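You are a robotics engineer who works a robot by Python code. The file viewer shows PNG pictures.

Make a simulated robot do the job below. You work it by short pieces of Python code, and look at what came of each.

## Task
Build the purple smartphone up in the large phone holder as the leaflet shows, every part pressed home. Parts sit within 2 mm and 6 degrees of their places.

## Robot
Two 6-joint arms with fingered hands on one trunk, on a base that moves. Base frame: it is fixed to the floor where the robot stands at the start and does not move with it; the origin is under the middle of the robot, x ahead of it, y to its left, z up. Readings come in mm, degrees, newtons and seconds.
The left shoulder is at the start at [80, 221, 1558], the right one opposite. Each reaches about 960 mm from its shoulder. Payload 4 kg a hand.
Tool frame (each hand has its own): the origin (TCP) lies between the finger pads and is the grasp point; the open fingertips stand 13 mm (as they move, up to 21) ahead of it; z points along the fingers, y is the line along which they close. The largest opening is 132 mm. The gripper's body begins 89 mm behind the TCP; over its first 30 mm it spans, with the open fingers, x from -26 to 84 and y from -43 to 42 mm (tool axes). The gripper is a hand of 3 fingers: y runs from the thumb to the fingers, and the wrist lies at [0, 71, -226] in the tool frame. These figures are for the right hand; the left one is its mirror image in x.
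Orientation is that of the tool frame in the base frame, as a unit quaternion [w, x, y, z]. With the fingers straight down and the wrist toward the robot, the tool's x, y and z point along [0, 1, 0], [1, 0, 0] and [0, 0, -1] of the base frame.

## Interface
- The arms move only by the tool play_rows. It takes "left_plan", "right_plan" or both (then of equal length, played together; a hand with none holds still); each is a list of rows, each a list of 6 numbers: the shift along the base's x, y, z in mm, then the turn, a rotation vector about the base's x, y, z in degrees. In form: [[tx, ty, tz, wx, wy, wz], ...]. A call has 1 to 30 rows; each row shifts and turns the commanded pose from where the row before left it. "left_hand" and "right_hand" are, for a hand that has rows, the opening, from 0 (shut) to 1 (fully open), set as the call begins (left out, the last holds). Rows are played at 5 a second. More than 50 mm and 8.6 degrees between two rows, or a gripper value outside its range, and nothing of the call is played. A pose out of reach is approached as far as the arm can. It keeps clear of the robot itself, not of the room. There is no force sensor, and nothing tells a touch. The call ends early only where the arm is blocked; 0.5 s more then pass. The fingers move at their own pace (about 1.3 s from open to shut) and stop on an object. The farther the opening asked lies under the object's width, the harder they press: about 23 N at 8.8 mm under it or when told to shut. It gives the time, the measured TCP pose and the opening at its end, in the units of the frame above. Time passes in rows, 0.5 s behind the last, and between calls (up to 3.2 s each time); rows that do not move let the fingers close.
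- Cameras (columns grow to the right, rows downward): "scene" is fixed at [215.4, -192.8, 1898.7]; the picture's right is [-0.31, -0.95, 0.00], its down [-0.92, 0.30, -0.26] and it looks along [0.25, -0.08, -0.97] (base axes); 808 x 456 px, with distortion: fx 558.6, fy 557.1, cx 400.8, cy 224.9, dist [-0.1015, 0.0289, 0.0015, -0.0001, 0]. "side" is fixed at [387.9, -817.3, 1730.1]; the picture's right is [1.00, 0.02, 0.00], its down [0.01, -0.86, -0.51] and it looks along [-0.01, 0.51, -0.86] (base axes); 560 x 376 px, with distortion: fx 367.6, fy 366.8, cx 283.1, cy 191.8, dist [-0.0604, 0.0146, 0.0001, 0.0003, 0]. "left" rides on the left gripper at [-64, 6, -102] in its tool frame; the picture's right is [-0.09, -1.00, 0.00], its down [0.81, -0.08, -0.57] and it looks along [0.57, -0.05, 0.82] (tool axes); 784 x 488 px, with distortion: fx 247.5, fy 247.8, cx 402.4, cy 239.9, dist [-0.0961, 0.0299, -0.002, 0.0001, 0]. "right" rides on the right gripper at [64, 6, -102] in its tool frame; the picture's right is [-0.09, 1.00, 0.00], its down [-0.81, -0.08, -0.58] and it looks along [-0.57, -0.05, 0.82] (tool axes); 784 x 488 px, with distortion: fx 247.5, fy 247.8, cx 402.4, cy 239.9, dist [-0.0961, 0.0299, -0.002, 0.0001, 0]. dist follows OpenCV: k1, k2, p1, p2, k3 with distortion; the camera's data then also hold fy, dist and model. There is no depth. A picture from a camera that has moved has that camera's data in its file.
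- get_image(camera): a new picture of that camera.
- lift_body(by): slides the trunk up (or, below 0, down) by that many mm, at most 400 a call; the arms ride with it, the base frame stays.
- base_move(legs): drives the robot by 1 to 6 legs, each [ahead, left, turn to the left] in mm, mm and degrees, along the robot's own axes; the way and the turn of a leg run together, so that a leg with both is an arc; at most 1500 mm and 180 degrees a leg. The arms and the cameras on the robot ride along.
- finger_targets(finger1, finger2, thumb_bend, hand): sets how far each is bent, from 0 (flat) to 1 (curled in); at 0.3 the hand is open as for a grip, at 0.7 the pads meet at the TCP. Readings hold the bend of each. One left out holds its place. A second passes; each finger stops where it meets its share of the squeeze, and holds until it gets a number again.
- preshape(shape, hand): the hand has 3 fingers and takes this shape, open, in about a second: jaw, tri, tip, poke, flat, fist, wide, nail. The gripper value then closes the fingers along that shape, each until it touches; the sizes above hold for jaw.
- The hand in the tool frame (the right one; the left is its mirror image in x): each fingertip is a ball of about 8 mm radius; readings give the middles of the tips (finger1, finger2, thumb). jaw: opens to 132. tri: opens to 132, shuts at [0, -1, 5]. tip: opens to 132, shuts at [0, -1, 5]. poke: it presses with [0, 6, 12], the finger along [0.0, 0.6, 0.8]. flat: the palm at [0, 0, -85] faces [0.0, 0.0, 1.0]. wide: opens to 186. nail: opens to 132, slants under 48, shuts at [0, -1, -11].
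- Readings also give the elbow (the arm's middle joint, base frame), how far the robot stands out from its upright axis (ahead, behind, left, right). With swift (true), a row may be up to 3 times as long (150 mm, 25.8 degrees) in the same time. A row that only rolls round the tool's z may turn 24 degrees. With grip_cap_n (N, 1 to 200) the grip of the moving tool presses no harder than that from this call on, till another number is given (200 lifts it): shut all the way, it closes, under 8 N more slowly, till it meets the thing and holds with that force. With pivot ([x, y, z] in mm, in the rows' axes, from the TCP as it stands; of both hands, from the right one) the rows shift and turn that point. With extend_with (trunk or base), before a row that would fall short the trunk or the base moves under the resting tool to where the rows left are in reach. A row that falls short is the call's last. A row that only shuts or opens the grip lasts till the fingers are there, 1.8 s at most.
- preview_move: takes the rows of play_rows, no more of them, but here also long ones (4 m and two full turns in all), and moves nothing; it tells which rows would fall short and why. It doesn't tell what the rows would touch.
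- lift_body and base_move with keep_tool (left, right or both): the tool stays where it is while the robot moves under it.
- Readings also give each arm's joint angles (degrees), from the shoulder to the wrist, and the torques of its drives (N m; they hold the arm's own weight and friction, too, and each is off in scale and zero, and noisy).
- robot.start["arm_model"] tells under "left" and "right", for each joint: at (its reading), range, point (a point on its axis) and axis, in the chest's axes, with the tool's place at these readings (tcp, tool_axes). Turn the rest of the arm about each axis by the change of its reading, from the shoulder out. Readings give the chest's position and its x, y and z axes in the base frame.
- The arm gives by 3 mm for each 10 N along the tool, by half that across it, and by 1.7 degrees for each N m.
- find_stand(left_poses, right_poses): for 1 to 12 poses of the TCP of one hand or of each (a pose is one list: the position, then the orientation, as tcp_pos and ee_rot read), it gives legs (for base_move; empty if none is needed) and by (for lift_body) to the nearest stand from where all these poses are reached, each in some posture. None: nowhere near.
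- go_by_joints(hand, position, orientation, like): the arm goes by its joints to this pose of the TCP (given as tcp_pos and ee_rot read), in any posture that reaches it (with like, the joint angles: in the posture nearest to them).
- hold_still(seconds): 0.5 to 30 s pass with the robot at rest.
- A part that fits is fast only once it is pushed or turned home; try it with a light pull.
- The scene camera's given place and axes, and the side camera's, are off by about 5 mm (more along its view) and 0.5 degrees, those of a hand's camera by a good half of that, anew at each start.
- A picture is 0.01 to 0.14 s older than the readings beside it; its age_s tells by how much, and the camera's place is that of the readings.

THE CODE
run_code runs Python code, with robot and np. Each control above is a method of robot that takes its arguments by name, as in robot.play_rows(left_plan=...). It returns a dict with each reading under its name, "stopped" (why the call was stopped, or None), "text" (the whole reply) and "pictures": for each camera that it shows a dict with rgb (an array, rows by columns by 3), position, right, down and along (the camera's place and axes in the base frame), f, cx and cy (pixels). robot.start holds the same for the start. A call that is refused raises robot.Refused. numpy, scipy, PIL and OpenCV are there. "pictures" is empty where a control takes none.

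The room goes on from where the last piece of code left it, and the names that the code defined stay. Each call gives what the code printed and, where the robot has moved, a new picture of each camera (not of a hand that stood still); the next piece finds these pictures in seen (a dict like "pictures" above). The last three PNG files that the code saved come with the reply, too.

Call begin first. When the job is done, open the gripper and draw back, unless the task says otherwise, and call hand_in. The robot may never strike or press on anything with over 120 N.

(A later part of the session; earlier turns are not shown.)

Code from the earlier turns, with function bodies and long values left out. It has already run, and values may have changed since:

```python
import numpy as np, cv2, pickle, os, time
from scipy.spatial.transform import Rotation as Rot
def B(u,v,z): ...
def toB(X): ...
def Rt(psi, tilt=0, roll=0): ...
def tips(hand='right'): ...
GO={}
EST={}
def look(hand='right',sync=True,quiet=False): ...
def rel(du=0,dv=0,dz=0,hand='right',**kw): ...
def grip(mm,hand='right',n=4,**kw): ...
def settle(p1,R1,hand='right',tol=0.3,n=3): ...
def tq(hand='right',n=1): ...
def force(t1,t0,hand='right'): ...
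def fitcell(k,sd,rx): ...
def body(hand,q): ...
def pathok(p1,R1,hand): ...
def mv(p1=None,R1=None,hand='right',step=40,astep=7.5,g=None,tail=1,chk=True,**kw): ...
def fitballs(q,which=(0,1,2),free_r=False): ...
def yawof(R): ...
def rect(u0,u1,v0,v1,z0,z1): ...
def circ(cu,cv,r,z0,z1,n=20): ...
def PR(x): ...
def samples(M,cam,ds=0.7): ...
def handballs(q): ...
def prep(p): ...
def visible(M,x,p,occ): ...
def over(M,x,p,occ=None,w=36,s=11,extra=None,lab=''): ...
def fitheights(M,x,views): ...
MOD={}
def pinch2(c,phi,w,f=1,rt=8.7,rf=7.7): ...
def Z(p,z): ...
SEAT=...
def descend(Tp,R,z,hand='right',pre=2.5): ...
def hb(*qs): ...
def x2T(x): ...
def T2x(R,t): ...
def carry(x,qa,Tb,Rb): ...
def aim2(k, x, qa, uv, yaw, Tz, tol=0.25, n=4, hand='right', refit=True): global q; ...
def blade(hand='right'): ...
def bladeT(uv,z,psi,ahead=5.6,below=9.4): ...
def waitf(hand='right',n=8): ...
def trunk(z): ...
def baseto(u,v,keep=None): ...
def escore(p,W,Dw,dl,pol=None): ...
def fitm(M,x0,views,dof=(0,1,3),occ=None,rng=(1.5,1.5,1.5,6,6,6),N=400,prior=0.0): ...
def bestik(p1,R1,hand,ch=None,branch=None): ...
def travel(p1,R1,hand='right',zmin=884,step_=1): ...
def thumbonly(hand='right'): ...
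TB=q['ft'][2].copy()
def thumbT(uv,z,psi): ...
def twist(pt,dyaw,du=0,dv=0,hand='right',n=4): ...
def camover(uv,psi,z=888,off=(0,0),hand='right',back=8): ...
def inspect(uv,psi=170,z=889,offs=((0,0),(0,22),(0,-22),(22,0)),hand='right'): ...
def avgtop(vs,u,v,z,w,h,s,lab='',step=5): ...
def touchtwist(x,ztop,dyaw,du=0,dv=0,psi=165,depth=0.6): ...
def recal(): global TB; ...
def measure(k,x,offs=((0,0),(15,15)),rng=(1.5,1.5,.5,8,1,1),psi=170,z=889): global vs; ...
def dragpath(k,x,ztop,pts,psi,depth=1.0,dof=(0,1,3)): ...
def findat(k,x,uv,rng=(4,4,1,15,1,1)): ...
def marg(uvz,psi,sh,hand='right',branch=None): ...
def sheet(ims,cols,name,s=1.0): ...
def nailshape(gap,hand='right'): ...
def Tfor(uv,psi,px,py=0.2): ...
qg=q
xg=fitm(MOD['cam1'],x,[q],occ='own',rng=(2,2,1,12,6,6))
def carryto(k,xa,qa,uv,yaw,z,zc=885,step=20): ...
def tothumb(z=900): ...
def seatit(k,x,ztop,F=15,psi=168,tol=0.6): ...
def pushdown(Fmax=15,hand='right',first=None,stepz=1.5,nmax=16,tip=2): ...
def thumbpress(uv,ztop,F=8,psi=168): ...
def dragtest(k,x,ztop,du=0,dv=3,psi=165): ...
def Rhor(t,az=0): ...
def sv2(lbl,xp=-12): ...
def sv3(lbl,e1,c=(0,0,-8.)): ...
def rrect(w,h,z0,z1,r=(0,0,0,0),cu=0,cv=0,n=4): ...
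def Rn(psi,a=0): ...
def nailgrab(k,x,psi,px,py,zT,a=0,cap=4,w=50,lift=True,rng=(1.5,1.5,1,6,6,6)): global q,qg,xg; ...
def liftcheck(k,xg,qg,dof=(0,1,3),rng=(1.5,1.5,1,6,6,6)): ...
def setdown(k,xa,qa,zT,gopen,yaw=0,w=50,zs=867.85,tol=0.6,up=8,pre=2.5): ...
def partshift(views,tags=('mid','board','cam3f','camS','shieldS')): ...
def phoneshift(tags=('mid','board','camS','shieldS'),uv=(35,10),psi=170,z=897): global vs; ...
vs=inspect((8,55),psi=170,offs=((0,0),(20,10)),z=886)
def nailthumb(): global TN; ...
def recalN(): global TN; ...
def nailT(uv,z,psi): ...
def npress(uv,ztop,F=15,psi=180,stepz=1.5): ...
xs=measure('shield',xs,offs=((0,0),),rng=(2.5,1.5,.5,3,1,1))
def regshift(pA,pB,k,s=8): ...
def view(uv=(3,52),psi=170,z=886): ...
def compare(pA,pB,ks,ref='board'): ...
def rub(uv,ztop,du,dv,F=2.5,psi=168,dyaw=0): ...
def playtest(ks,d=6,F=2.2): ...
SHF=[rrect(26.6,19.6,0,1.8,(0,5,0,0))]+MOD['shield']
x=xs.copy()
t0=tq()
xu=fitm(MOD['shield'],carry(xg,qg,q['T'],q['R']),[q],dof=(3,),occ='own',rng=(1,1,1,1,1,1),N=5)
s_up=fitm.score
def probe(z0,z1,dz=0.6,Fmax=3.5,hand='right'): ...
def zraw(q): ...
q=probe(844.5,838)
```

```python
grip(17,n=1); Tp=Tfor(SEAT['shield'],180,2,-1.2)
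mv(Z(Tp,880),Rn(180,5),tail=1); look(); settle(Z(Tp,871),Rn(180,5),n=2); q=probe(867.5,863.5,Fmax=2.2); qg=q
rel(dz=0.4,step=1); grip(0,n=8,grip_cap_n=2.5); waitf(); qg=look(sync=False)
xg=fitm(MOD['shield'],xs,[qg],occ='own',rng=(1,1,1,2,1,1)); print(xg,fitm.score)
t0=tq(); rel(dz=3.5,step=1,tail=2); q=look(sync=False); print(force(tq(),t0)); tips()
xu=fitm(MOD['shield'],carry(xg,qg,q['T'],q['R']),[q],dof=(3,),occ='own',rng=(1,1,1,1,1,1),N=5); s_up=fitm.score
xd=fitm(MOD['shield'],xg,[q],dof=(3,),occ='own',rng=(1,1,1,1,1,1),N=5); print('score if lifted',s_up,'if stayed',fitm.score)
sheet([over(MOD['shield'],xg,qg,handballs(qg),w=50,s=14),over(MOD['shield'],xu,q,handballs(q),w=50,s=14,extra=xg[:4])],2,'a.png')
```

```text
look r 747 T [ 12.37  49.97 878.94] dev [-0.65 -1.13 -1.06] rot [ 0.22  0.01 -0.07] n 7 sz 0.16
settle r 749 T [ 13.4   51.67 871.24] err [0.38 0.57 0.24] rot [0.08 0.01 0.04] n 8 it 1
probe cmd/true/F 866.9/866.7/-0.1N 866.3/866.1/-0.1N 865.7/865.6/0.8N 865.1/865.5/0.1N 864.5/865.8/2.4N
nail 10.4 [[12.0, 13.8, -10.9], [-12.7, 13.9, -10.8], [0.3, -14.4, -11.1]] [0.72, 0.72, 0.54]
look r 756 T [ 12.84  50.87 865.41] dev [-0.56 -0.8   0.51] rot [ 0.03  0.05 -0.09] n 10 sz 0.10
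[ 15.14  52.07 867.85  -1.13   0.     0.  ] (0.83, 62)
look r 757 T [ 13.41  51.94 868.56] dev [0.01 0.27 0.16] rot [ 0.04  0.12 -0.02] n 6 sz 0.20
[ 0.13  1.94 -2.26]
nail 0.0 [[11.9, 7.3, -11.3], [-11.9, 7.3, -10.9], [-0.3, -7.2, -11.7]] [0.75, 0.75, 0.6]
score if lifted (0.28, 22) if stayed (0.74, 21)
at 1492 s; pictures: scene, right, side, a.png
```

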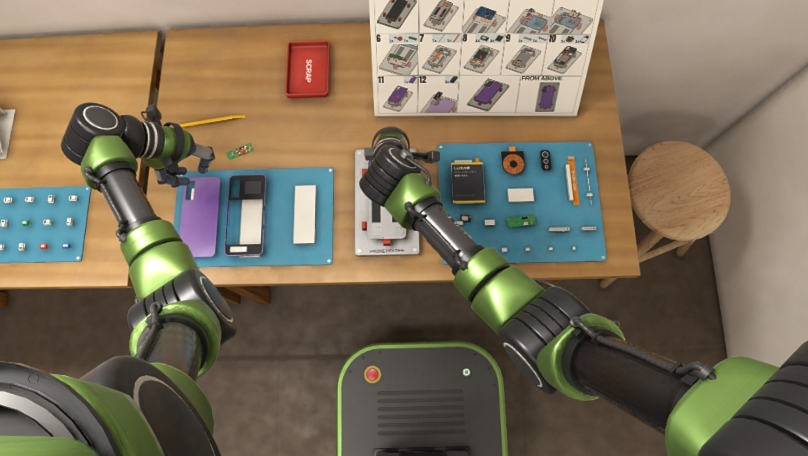

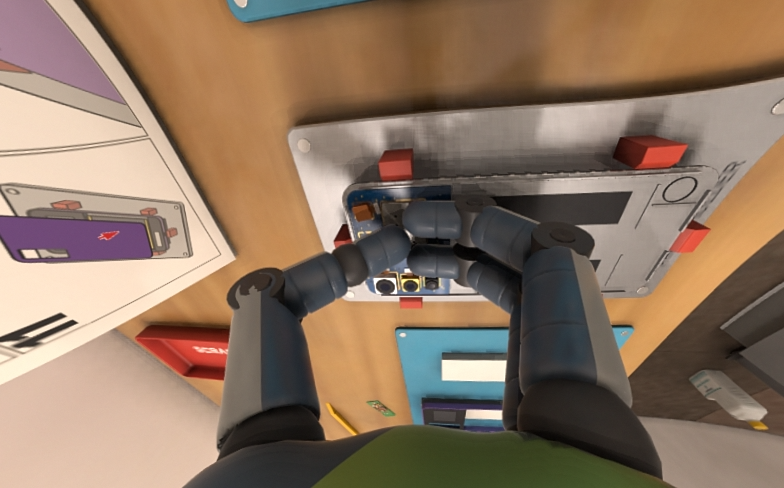

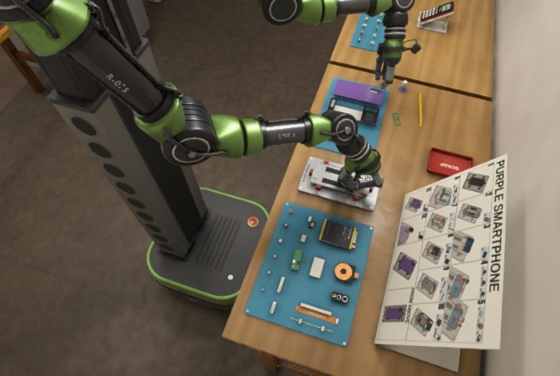

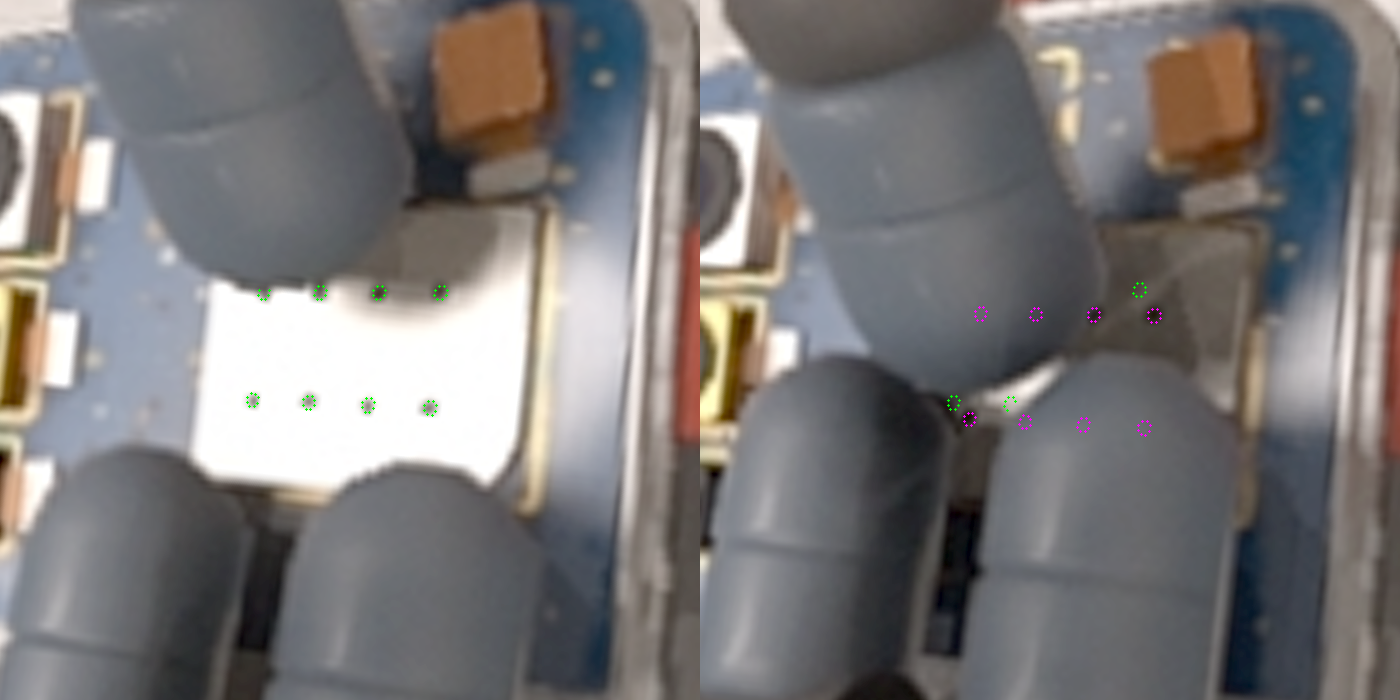

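```python
def touchdown(Tf,ztop,F=2.0,dz=0.6,maxd=3.5,R=None):
    # Tf(z): TCP position that puts the tool point at height z
    mv(Tf(ztop+9),R,step=25,tail=1); look(quiet=True); mv(Tf(ztop+1.2),R,step=4,tail=2); look(quiet=True); mv(Tf(ztop+1.2),R,tail=2); t0=tq(); log=[]
    for d in np.arange(0,maxd+.01,dz):
        mv(Tf(ztop-d),R,step=1,tail=1,chk=False); q=look(sync=False,quiet=True); Fz=force(tq(),t0)[2]; df=q['T'][2]-EST['right'][0][2]; log.append('%.1f:%.1f/%.1fN'%(d,df,Fz))
        if (Fz+df/0.45)/2>F: break
    print('  down',' '.join(log)); return q,t0
def ntwist(uv,ztop,dyaw,du=0,dv=0,psi=180,F=2.0):
    psi=psi-dyaw/2; q,t0=touchdown(lambda z:nailT(uv,z,psi),ztop,F,R=Rt(psi))
    twist(EST['right'][0]+EST['right'][1]@TN,dyaw,du,dv,n=max(3,int(abs(dyaw)/2),int(np.hypot(du,dv)/0.6))); print('  F',force(tq(),t0))
    rel(dz=4,step=2,tail=0); rel(dz=8,step=8,tail=0)
rel(dz=6,step=3,tail=0); rel(dz=14,step=14,tail=0); grip(40,n=2,grip_cap_n=200); mv(Z(EST['right'][0],900),Rt(175),tail=0); nailthumb()
xf=measure('fcam',np.array([24.4,71.6,867.85,9,0,0]),z=892)
ntwist(xf[:2],870.65,-xf[3]-1); xf=measure('fcam',xf,z=892,rng=(1.5,1.5,.5,12,1,1))
sheet([avgtop(vs[:1],18,64,870.2,36,32,20)],1,'a.png')
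```

```text
fingers 110.6 [[12.3, 103.6, -13.6], [-11.8, 102.7, -13.0], [-0.2, -19.8, 3.5]] [0.0, 0.01, 0.63]
TN [  0.   -22.2   14.92] [  0.   -20.1    4.35] [ -0.2 -19.8   3.5]
fcam [ 24.31  71.6  867.85  11.26] (0.5, 146) err [-0.23  0.06]
  down 0.0:-0.6/0.1N 0.6:-0.0/-0.7N 1.2:0.4/2.7N 1.8:0.9/3.1N
  F [0.32 1.81 2.47]
fcam [ 24.26  71.55 867.85  11.36] (0.5, 146) err [-0.28  0.01]
at 1515 s; pictures: scene, right, side, a.png
```

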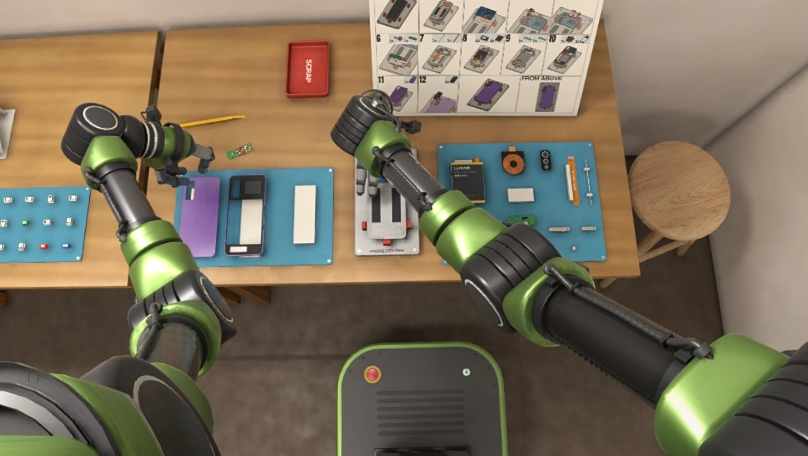

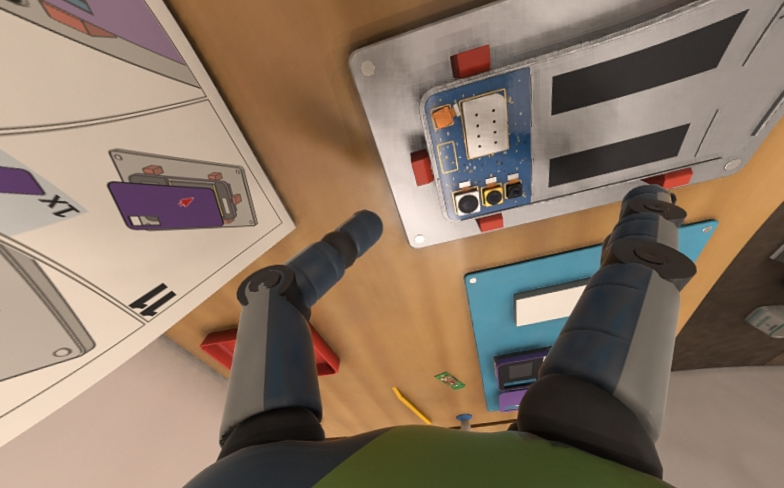

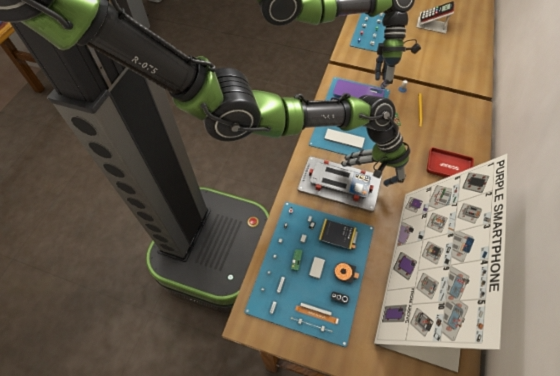

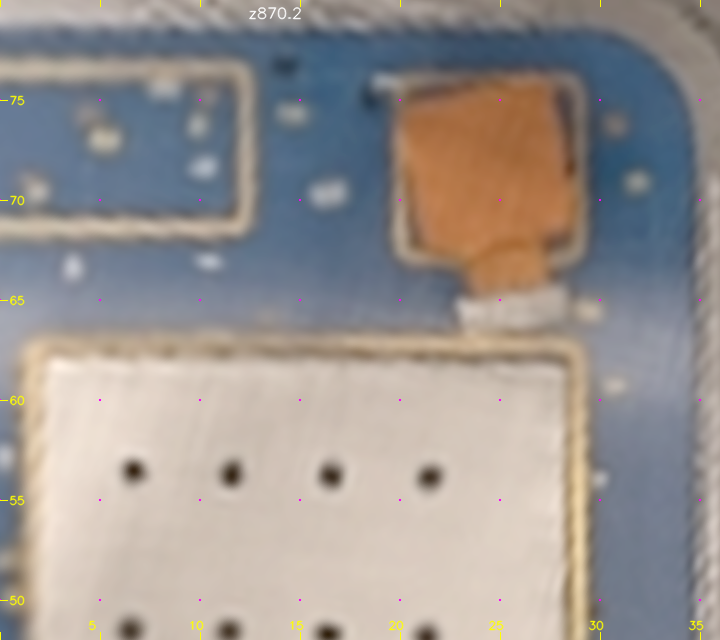

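```python
mv(Z(EST['right'][0],895),tail=0); nailshape(44)
q=look(quiet=True); fitballs(q,(2,)); yt=(q['ft'][2][1]+q['tips'][2][1])/2+2.8; print('nail y',yt,q['ft'][2])
R=Rt(180); Tn=lambda v,z:B(24.6,v,0)-R@np.array([0,yt,0])+[0,0,z]
mv(Tn(78.6,874),R,step=20,tail=1); settle(Tn(78.6,871),R,n=2); q=probe(869.4,866,Fmax=1.8); zc=q['T'][2]
zp=max(zc+0.6,867.6); settle(Tn(78.6,zp),R,n=2); t0=tq(); ims=[]
for v in (76.5,75.2,74.0,73.0):
    mv(Tn(v,zp),R,step=0.7,tail=2,chk=False); q=look(sync=False,quiet=True); xe=fitm(MOD['fcam'],xf,[q],occ='own',rng=(1,1.5,1,12,1,1),N=150)
    print(v,'nail v %.1f'%toB(q['T']+q['R']@[0,yt,0])[1],'F',np.round(force(tq(),t0),1),xe[:4],fitm.score); ims.append(over(MOD['fcam'],xe,q,handballs(q),w=28,s=17)); xf=xe
    if abs(xe[3])<2 or xe[1]<70.8: break
mv(Tn(78.5,zp),R,step=2); rel(dz=10,step=5)
sheet(ims,4,'a.png')
```

```text
nail 44.0 [[12.2, 30.2, -10.8], [-11.6, 29.0, -10.4], [0.8, -31.2, -12.1]] [0.6, 0.61, 0.48]
nail y -28.25 [  0.   -30.9  -11.75]
settle r 771 T [ 24.39  50.19 870.85] err [-0.21 -0.16 -0.15] rot [ 0.11 -0.05  0.19] n 10 it 1
probe cmd/true/F 868.8/868.2/0.5N 868.2/868.2/-0.3N 867.6/867.5/0.6N 867.0/866.7/0.6N 866.4/866.6/-0.2N
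settle r 779 T [ 24.86  49.74 867.11] err [ 0.26 -0.61 -0.49] rot [0.03 0.17 0.07] n 12 it 1
76.5 nail v 76.3 F [-0.   0.3 -0.2] [ 23.9   71.73 867.85  11.06] (0.42, 81)
75.2 nail v 75.2 F [-0.  -0.3  0.8] [ 24.    71.72 867.85  10.99] (0.43, 78)
74.0 nail v 74.1 F [ 0.  -0.1  0.5] [ 24.06  71.74 867.85  10.67] (0.44, 74)
73.0 nail v 73.2 F [0.  0.7 0.2] [ 24.17  71.69 867.85  10.77] (0.41, 71)
at 1535 s; pictures: scene, right, side, a.png
```

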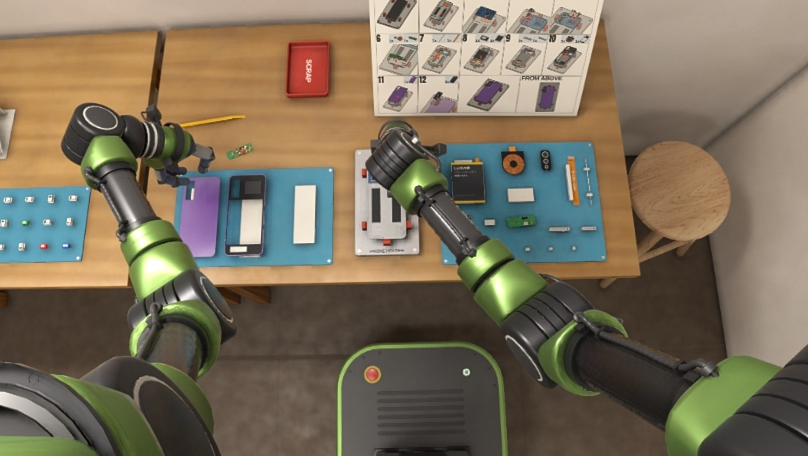

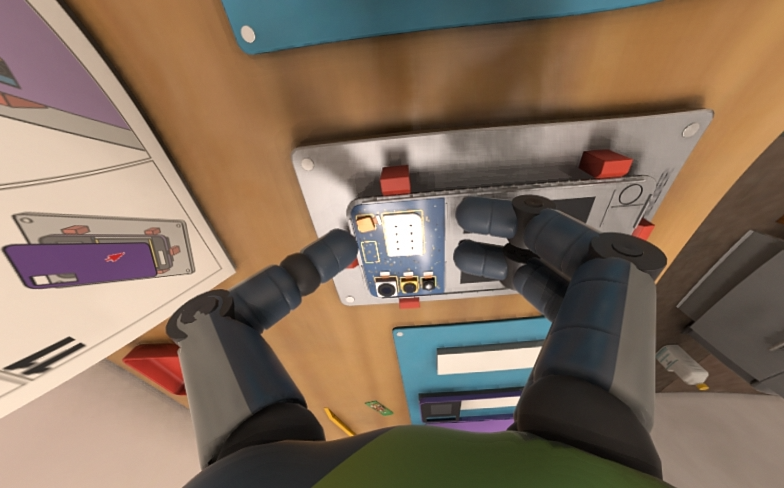

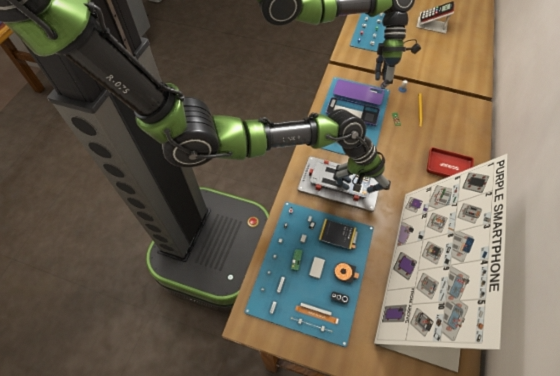

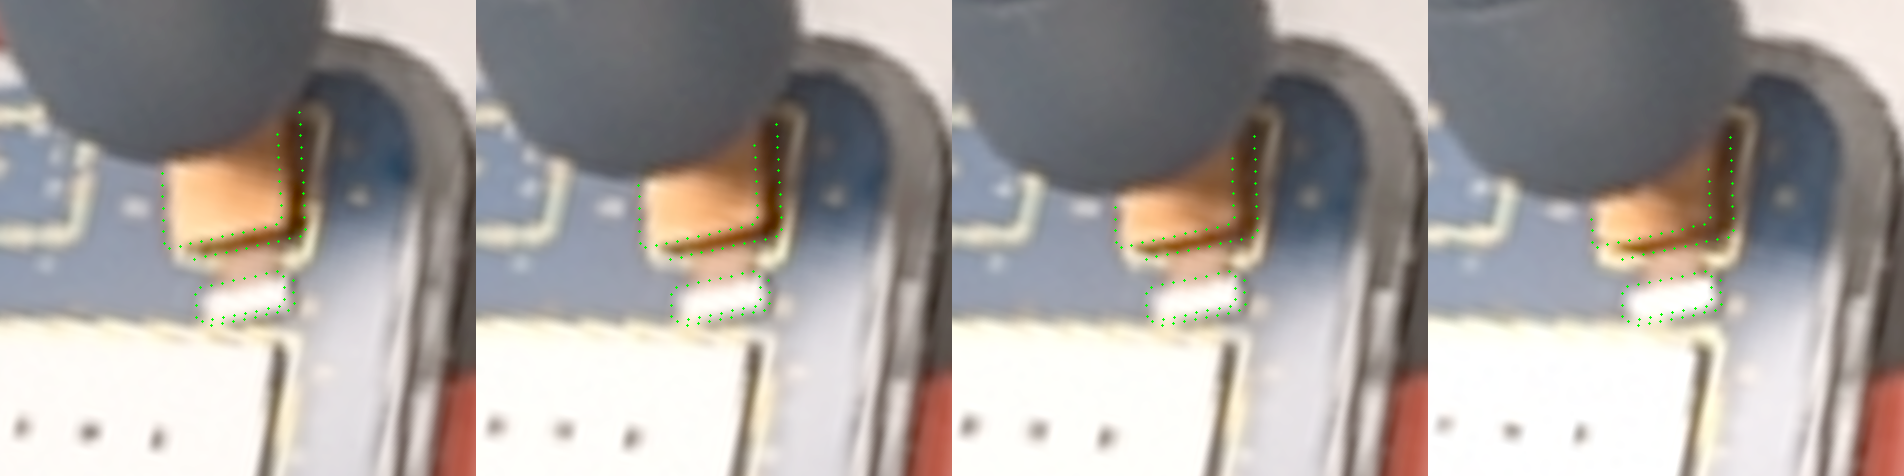

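```python
zp=866.8; mv(Tn(78.6,870),R,step=4); settle(Tn(78.6,zp),R,n=2); t0=tq(); ims=[]
for v in (73.5,72,70.8,69.6,68.4,67.2):
    mv(Tn(v,zp),R,step=0.8,tail=2,chk=False); q=look(sync=False,quiet=True); xe=fitm(MOD['fcam'],xf,[q],occ='own',rng=(1,1.5,1,12,1,1),N=150); F=force(tq(),t0)
    print(v,'nail v %.1f'%toB(q['T']+q['R']@[0,yt,0])[1],q['tips'][2],'F',np.round(F,1),xe[:4],fitm.score); ims.append(over(MOD['fcam'],xe,q,handballs(q),w=28,s=17)); xf=xe
    if abs(xe[3])<2.5 or xe[1]<70.8 or F[1]>3: break
mv(Tn(78.5,zp),R,step=2); rel(dz=10,step=5)
sheet(ims,4,'a.png')
```

```text
settle r 785 T [ 24.29  50.58 866.47] err [-0.31  0.23 -0.33] rot [-0.12  0.1   0.04] n 10 it 1
73.5 nail v 74.0 [  0.8 -31.2 -12.1] F [0.  1.6 2.2] [ 23.84  71.77 867.85  11.59] (0.44, 72)
72 nail v 72.7 [  0.  -32.3 -10.6] F [0.3 1.9 4.7] [ 24.36  71.81 867.85   8.76] (0.44, 71)
70.8 nail v 72.2 [  0.3 -32.3 -12. ] F [0.2 4.3 2.8] [ 24.52  71.79 867.85   7.46] (0.42, 74)
at 1544 s; pictures: scene, side, a.png
```

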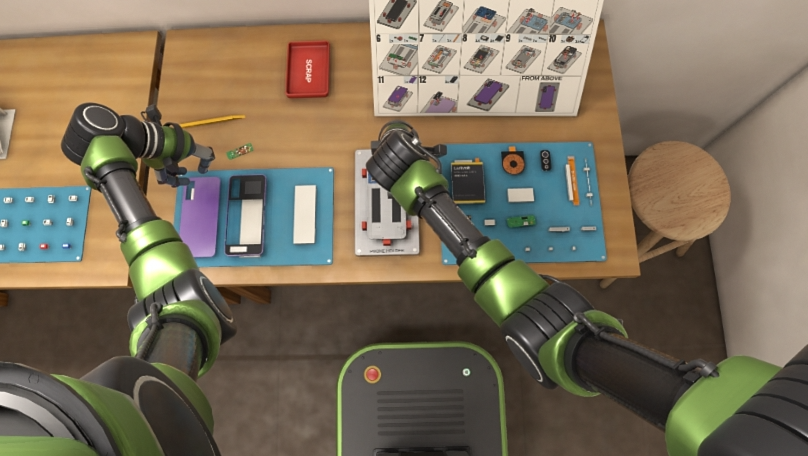

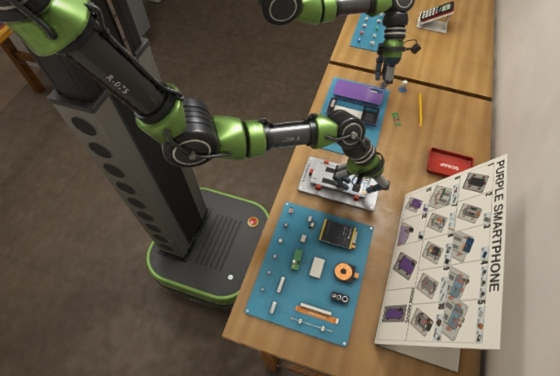

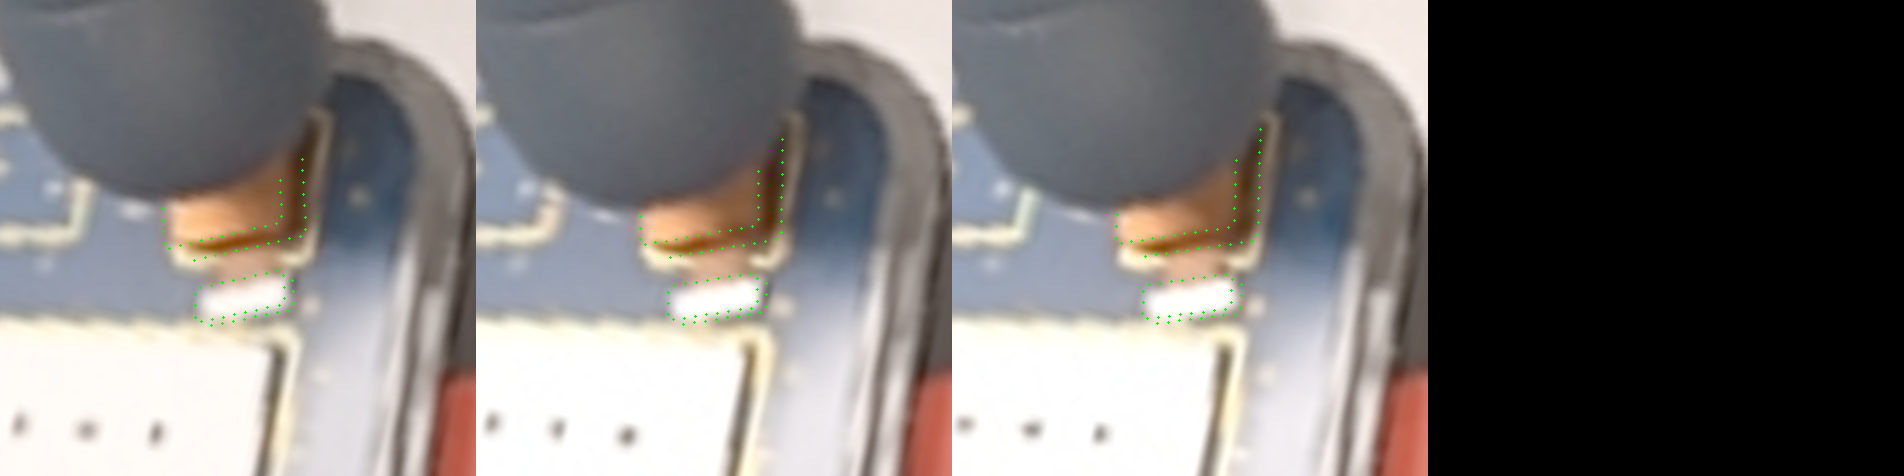

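```python
Tn=lambda v,z:B(27.2,v,0)-R@np.array([0,yt,0])+[0,0,z]
zp=867.0; mv(Tn(77,870),R,step=4); settle(Tn(77,zp),R,n=2); t0=tq(); ims=[]
for v in (73.5,72,70.8,69.8,68.8):
    mv(Tn(v,zp),R,step=0.8,tail=2,chk=False); q=look(sync=False,quiet=True); xe=fitm(MOD['fcam'],xf,[q],occ='own',rng=(1,1.5,1,12,1,1),N=150); F=force(tq(),t0)
    print(v,'nail v %.1f'%toB(q['T']+q['R']@[0,yt,0])[1],q['tips'][2],'F',np.round(F,1),xe[:4],fitm.score); ims.append(over(MOD['fcam'],xe,q,handballs(q),w=28,s=17)); xf=xe
    if abs(xe[3])<1.5 or xe[1]<70.8 or F[1]>5: break
mv(Tn(77,zp),R,step=2); rel(dz=10,step=5)
xf=measure('fcam',xf,z=880); ims.append(avgtop(vs[:1],22,68,870.2,28,28,17))
sheet(ims,4,'a.png')
```

```text
settle r 790 T [ 27.29  48.2  866.67] err [ 0.09 -0.55 -0.33] rot [-0.08 -0.47 -0.03] n 12 it 1
73.5 nail v 74.6 [  0.5 -31.4 -11.9] F [-0.9  1.3 -2.3] [ 24.05  71.59 867.85  10.76] (0.46, 73)
72 nail v 73.1 [ -0.3 -32.5 -12.3] F [-0.9  2.1 -0.7] [ 24.24  71.6  867.85   9.77] (0.45, 73)
70.8 nail v 72.5 [ -0.3 -32.5 -12.3] F [-0.9  3.9 -0.4] [ 24.12  71.62 867.85  10.2 ] (0.42, 70)
69.8 nail v 71.9 [ -0.8 -31.9 -10.5] F [-0.8  4.9  1.3] [ 24.04  71.54 867.85  10.14] (0.45, 64)
68.8 nail v 71.7 [ -0.2 -31.9 -12.6] F [-0.9  6.9 -0.7] [ 24.38  71.53 867.85   8.93] (0.43, 67)
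fcam [ 24.58  71.27 867.85  10.53] (0.5, 146) err [ 0.04 -0.27]
at 1557 s; pictures: scene, right, side, a.png
```

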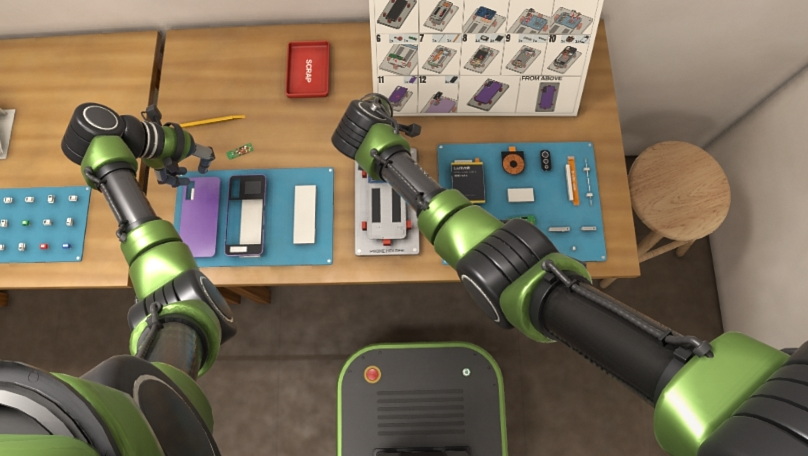

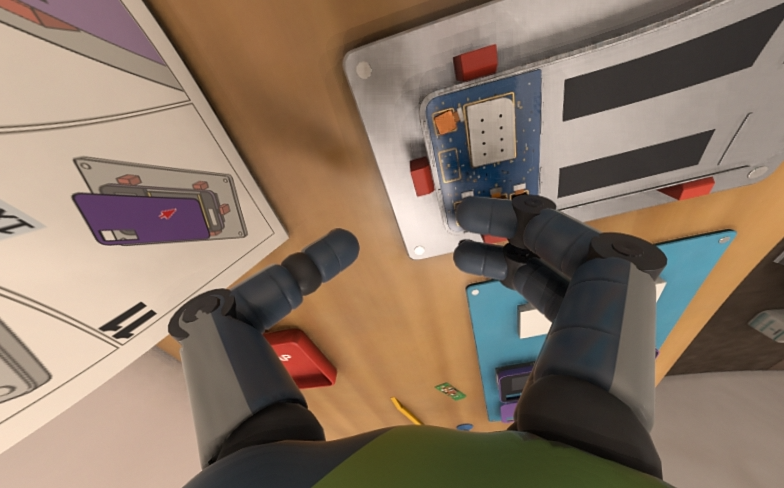

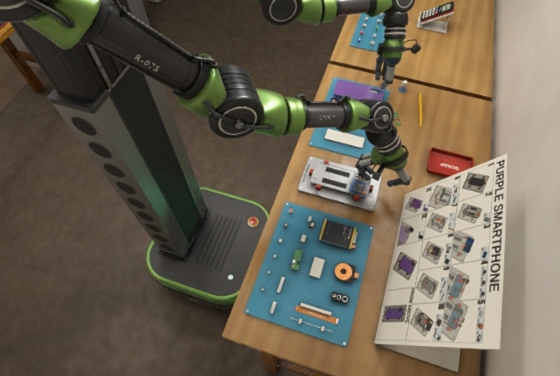

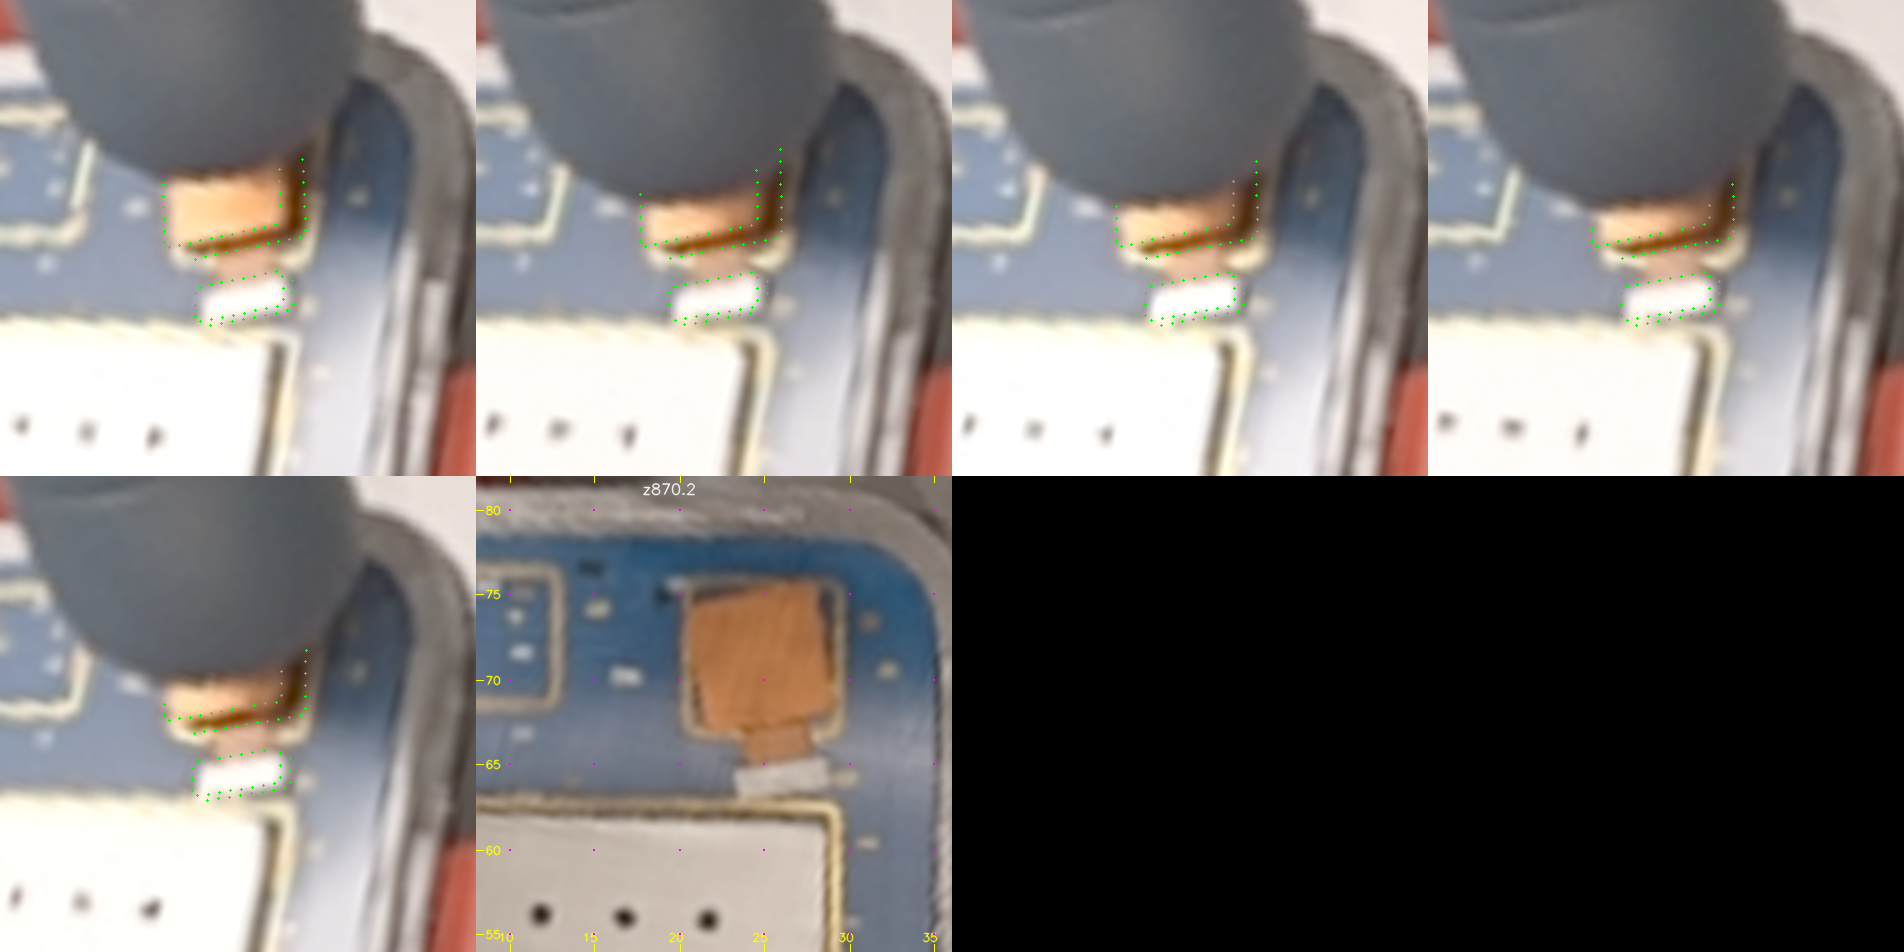

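```python
mv(Z(EST['right'][0],898),Rt(178),tail=0); nailthumb()
R=Rt(180)@Rot.from_euler('y',10,degrees=True).as_matrix(); CN=TN+[-4.3,0,0]; Tc=lambda u,v,z:B(u,v,z)-R@CN
q,t0=touchdown(lambda z:Tc(31.5,64.6,z),867.85,F=1.2,R=R); zc=toB(q['T']+q['R']@CN)[2]; print('corner z at contact',zc)
zp=zc+0.1; settle(Tc(31.5,64.6,zp),R,n=2); t0=tq(); ims=[]
for u in (29.3,28,27,26,25,24):
    mv(Tc(u,64.6,zp),R,step=0.7,tail=2,chk=False); q=look(sync=False,quiet=True); xe=fitm(MOD['fcam'],xf,[q],occ='own',rng=(1.5,1.5,1,12,1,1),N=150); F=force(tq(),t0)
    print(u,'corner',toB(q['T']+q['R']@CN),'F',np.round(F,1),xe[:4],fitm.score); ims.append(over(MOD['fcam'],xe,q,handballs(q),w=28,s=17)); xf=xe
    if xe[3]<0 or xe[0]<23.5 or F[0]>3.5: break
mv(Tc(31,64.6,zp),R,step=2); rel(dz=12,step=5)
xf=measure('fcam',xf,z=892,rng=(1.5,1.5,1,12,1,1)); ims.append(avgtop(vs[:1],22,68,870.2,28,28,17))
sheet(ims,4,'a.png')
```

```text
fingers 111.3 [[12.5, 104.6, -13.1], [-11.9, 103.0, -13.1], [-0.5, -20.8, 4.4]] [0.0, 0.0, 0.63]
TN [  0.   -22.73  15.28] [  0.   -20.4    4.55] [ -0.5 -20.8   4.4]
  down 0.0:0.2/1.8N 0.6:-0.0/0.8N 1.2:0.0/1.7N 1.8:0.7/2.1N
corner z at contact 866.6834146855141
settle r 806 T [ 32.61  41.87 882.63] err [-0.47  0.    0.05] rot [0.24 0.1  0.21] n 17 it 1
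Traceback (most recent call last):
  File "code162", line 7, in <module>
    mv(Tc(u,64.6,zp),R,step=0.7,tail=2,chk=False); q=look(sync=False,quiet=True); xe=fitm(MOD['fcam'],xf,[q],occ='own',rng=(1.5,1.5,1,12,1,1),N=150); F=force(tq(),t0)
                                                                                     ~~~~^^^^^^^^^^^^^^^^^^^^^^^^^^^^^^^^^^^^^^^^^^^^^^^^^^^^^^^^^^^
  File "code83", line 19, in fitm
    c+=list(rg.uniform(-1,1,(N,len(dof)))); c=sorted(c,key=f)[:4]
                                              ~~~~~~^^^^^^^^^
  File "code83", line 16, in f
    return -sum(escore(p,Ps@R.T+t,Ds@R.T,dl,PL[ix[:,0]]).sum() for p,Ps,Ds,ix in S_)/n+prior*(((z-x00)[dof]/sc)**2).sum()
           ~~~~~~~~~~~~~~~~~~~~~~~~~~~~~~~~~~~~~~~~~~~~~~~~~~~~~~~~~~~~~~~~~~~~~~~~~^~
ZeroDivisionError: division by zero
at 1573 s; pictures: scene, right, side
```

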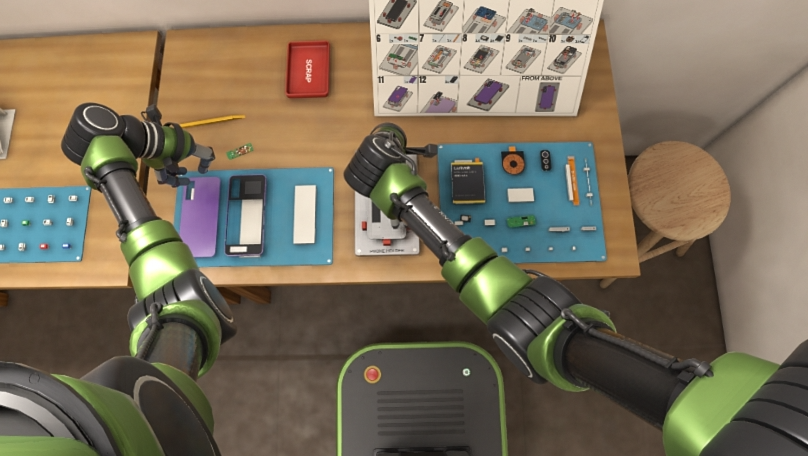

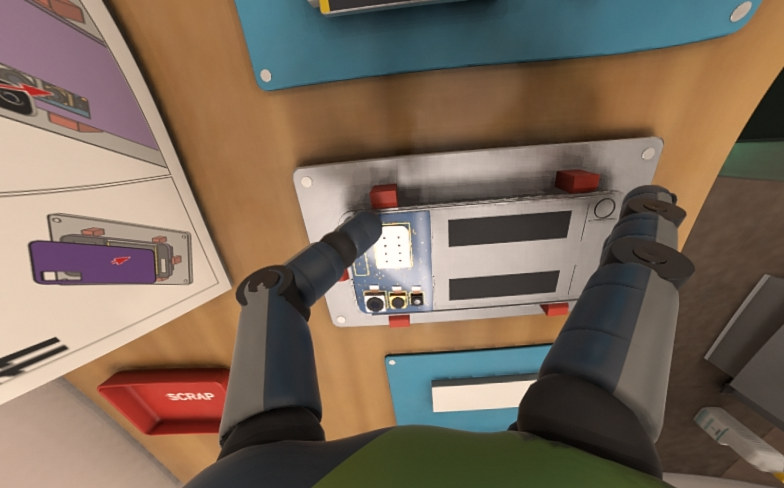

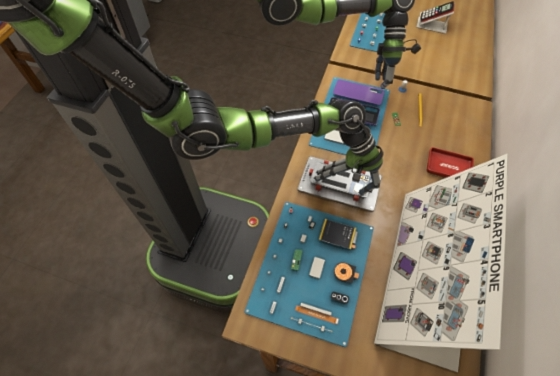

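```python
def tabpush(us,Fmax=3.5):
    t0=tq(); log=[]
    for u in us:
        mv(Tc(u,64.6,zp),R,step=0.7,tail=2,chk=False); q=look(sync=False,quiet=True); F=force(tq(),t0); log.append('%.1f:%s F%s'%(u,np.round(toB(q['T']+q['R']@CN),1),np.round(F,1)))
        if F[0]>Fmax: break
    print('\n'.join(log)); mv(Tc(31,64.6,zp),R,step=2); rel(dz=12,step=5)
tabpush((28.3,27.3,26.3))
xf=measure('fcam',xf,z=892,rng=(1.5,1.5,1,14,1,1)); sheet([avgtop(vs[:1],22,68,870.2,28,28,20)],1,'a.png')
```

```text
28.3:[ 27.5  65.5 867.7] F[-1.3 -0.   0.5]
27.3:[ 27.1  64.5 866.9] F[-1.2  0.1  0.5]
26.3:[ 26.1  64.5 867. ] F[-1.3  0.2  0.3]
fcam [ 21.82  71.02 867.85   0.04] (0.58, 154) err [-2.72 -0.52]
at 1580 s; pictures: scene, right, side, a.png
```

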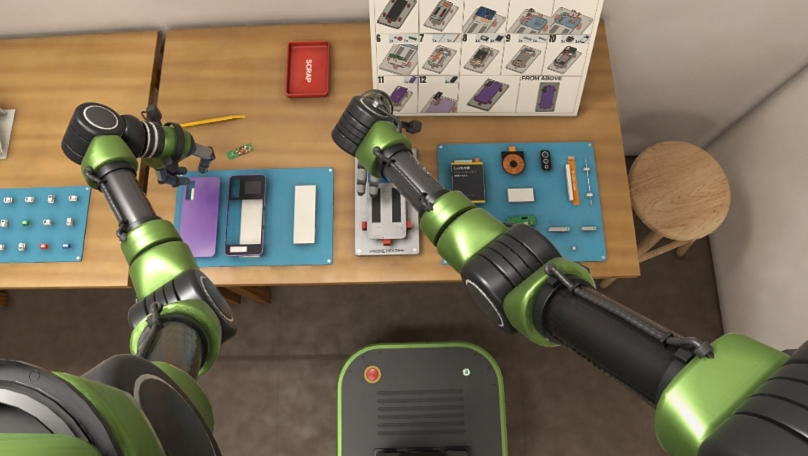

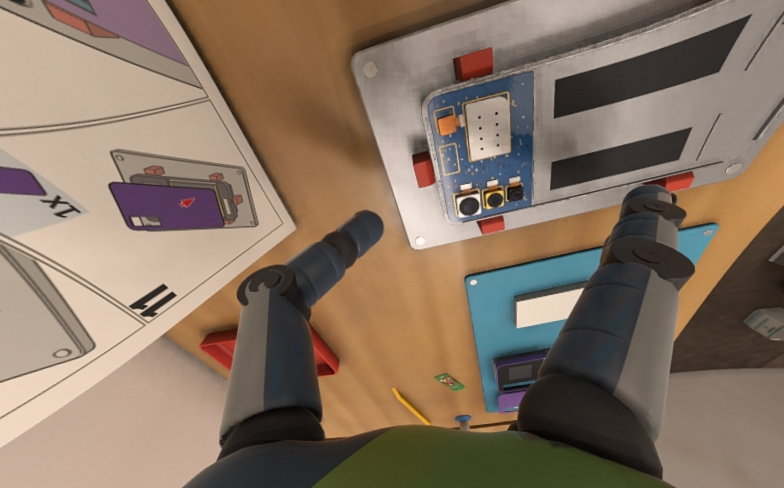

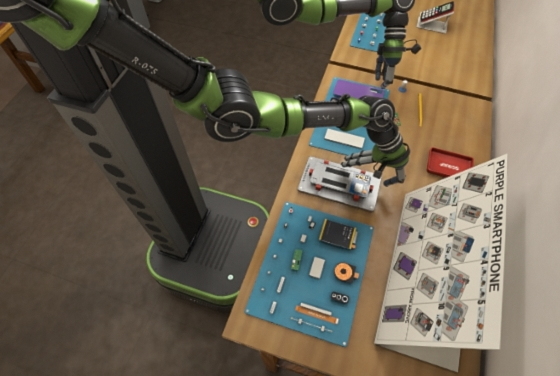

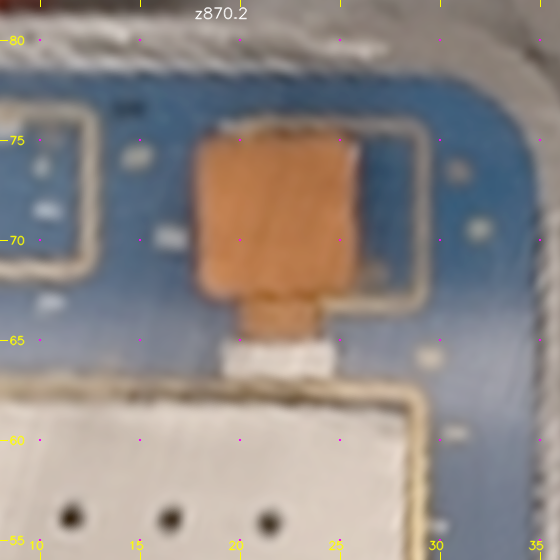

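```python
def bdrag(uv,ztop,du,dv,dyaw=0,F=1.0,psi=170,quiet=False):
    q,t0=touchdown(lambda z:thumbT(uv,z,psi),ztop,F,dz=0.5,R=Rt(psi))
    twist(EST['right'][0]+EST['right'][1]@TB,dyaw,du,dv,n=max(3,int(abs(dyaw)/2.5),int(np.hypot(du,dv)/0.6))); q=look(sync=False,quiet=True); print('  end',toB(q['T']+q['R']@(TB+[0,0,8.7])),'F',np.round(force(tq(),t0),1))
    rel(dz=4,step=2,tail=0); rel(dz=7,step=7,tail=0)
mv(Z(EST['right'][0],897),tail=0); thumbonly(); recal()
bdrag(xf[:2],870.65,2.8,0.55,F=0.9); xf=measure('fcam',xf+[2.7,.5,0,0,0,0],offs=((0,0),),rng=(2,1.5,1,8,1,1)); ims=[avgtop(vs[:1],22,68,870.2,28,28,20)]
bdrag(xf[:2],870.65,2.5,0,F=0.9); xf=measure('fcam',xf+[1,0,0,0,0,0],offs=((0,0),),rng=(2,1.5,1,8,1,1)); ims+=[avgtop(vs[:1],22,68,870.2,28,28,20)]
sheet(ims,2,'a.png')
```

```text
fingers 145.3 [[12.5, 104.6, -13.1], [-11.9, 103.0, -13.1], [0.2, -54.6, 3.9]] [0.0, 0.0, 0.42]
look r 813 T [-15.8  100.57 897.16] dev [-0.31 -0.92  0.16] rot [ 0.08 -0.14  0.03] n 15 sz 0.17
TB [  0.  -55.    4.4] [  0.2 -54.6   3.9]
  down 0.0:0.2/-0.0N 0.5:-0.4/0.5N 1.0:0.0/0.1N 1.5:0.0/1.1N 2.0:0.5/0.2N 2.5:-0.2/0.6N 3.0:0.2/0.3N 3.5:1.2/1.8N
  end [ 23.79  71.21 867.91] F [-1.2  0.8  1.9]
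fcam [ 24.16  71.36 867.85   1.18] (0.49, 66) err [-0.38 -0.18]
  down 0.0:0.5/0.5N 0.5:0.5/0.3N 1.0:0.2/0.2N 1.5:0.0/0.3N 2.0:-0.0/0.6N 2.5:0.3/0.4N 3.0:0.4/1.5N
  end [ 25.14  71.15 868.14] F [-1.   0.1  1.1]
fcam [ 24.13  71.32 867.85   1.17] (0.5, 66) err [-0.41 -0.23]
at 1608 s; pictures: scene, right, side, a.png
```

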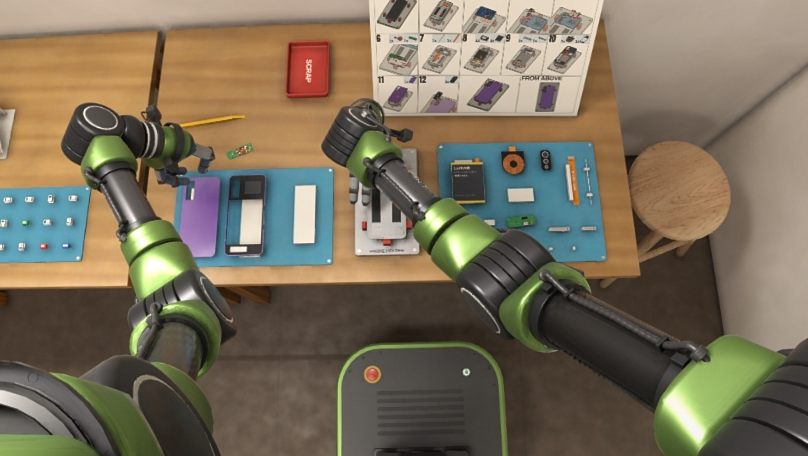

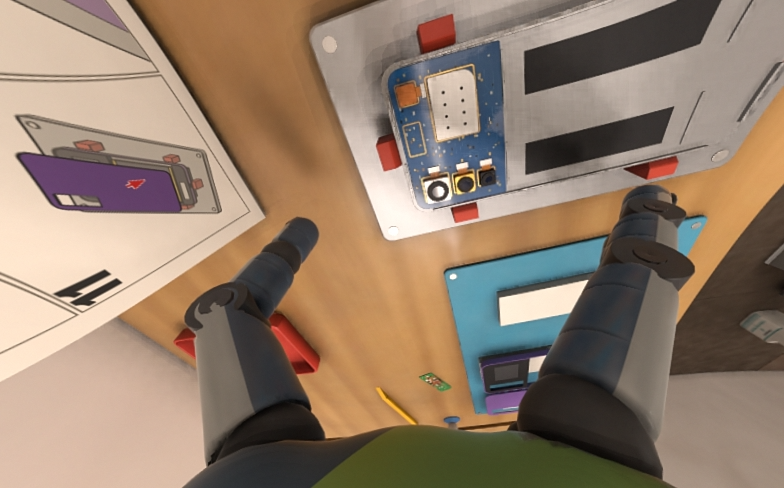

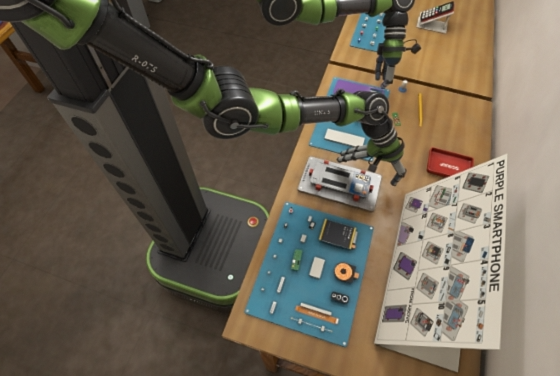

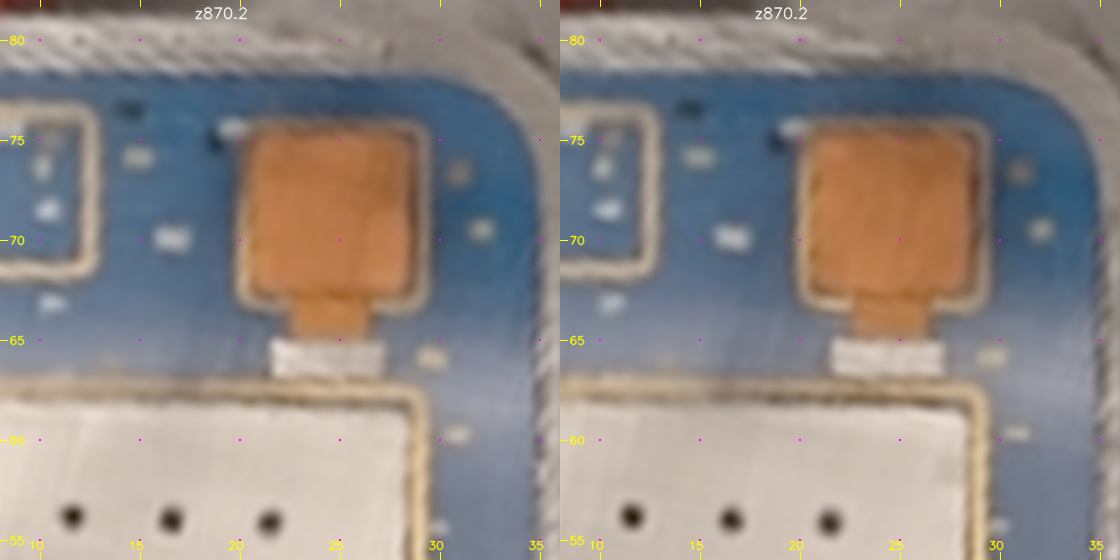

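```python
mv(Z(EST['right'][0],897),tail=0); nailthumb(); TN[2]-=0.7
npress(xf[:2]+[0,-0.5],870.65,F=8,stepz=1.2)
xf=measure('fcam',xf,z=892,rng=(1,1,1,6,1,1)); sheet([avgtop(vs[:1],22,68,870.2,28,28,20)],1,'a.png')
```

```text
fingers 110.9 [[12.5, 104.6, -13.1], [-11.9, 103.0, -13.1], [0.0, -20.8, 3.9]] [0.0, 0.0, 0.63]
TN [  0.   -22.73  15.18] [  0.   -20.4    4.75] [  0.  -20.8   3.9]
settle r 839 T [ 24.37  47.42 887.39] err [ 0.24 -0.67  0.26] rot [-0.13  0.09  0.16] n 16 it 1
push cmd/true/F(tip): 884.9/885.1/1.0N(24.9,67.7,880.9) 883.7/884.6/1.5N(24.4,68.3,880.9) 882.5/884.8/5.8N(24.3,68.3,880.8) 881.3/884.6/7.8N(24.1,68.7,880.7) 880.1/885.7/8.5N(23.0,72.2,881.4)
fcam [ 24.04  71.27 867.85   0.95] (0.53, 143) err [-0.5  -0.28]
at 1624 s; pictures: scene, right, side, a.png
```

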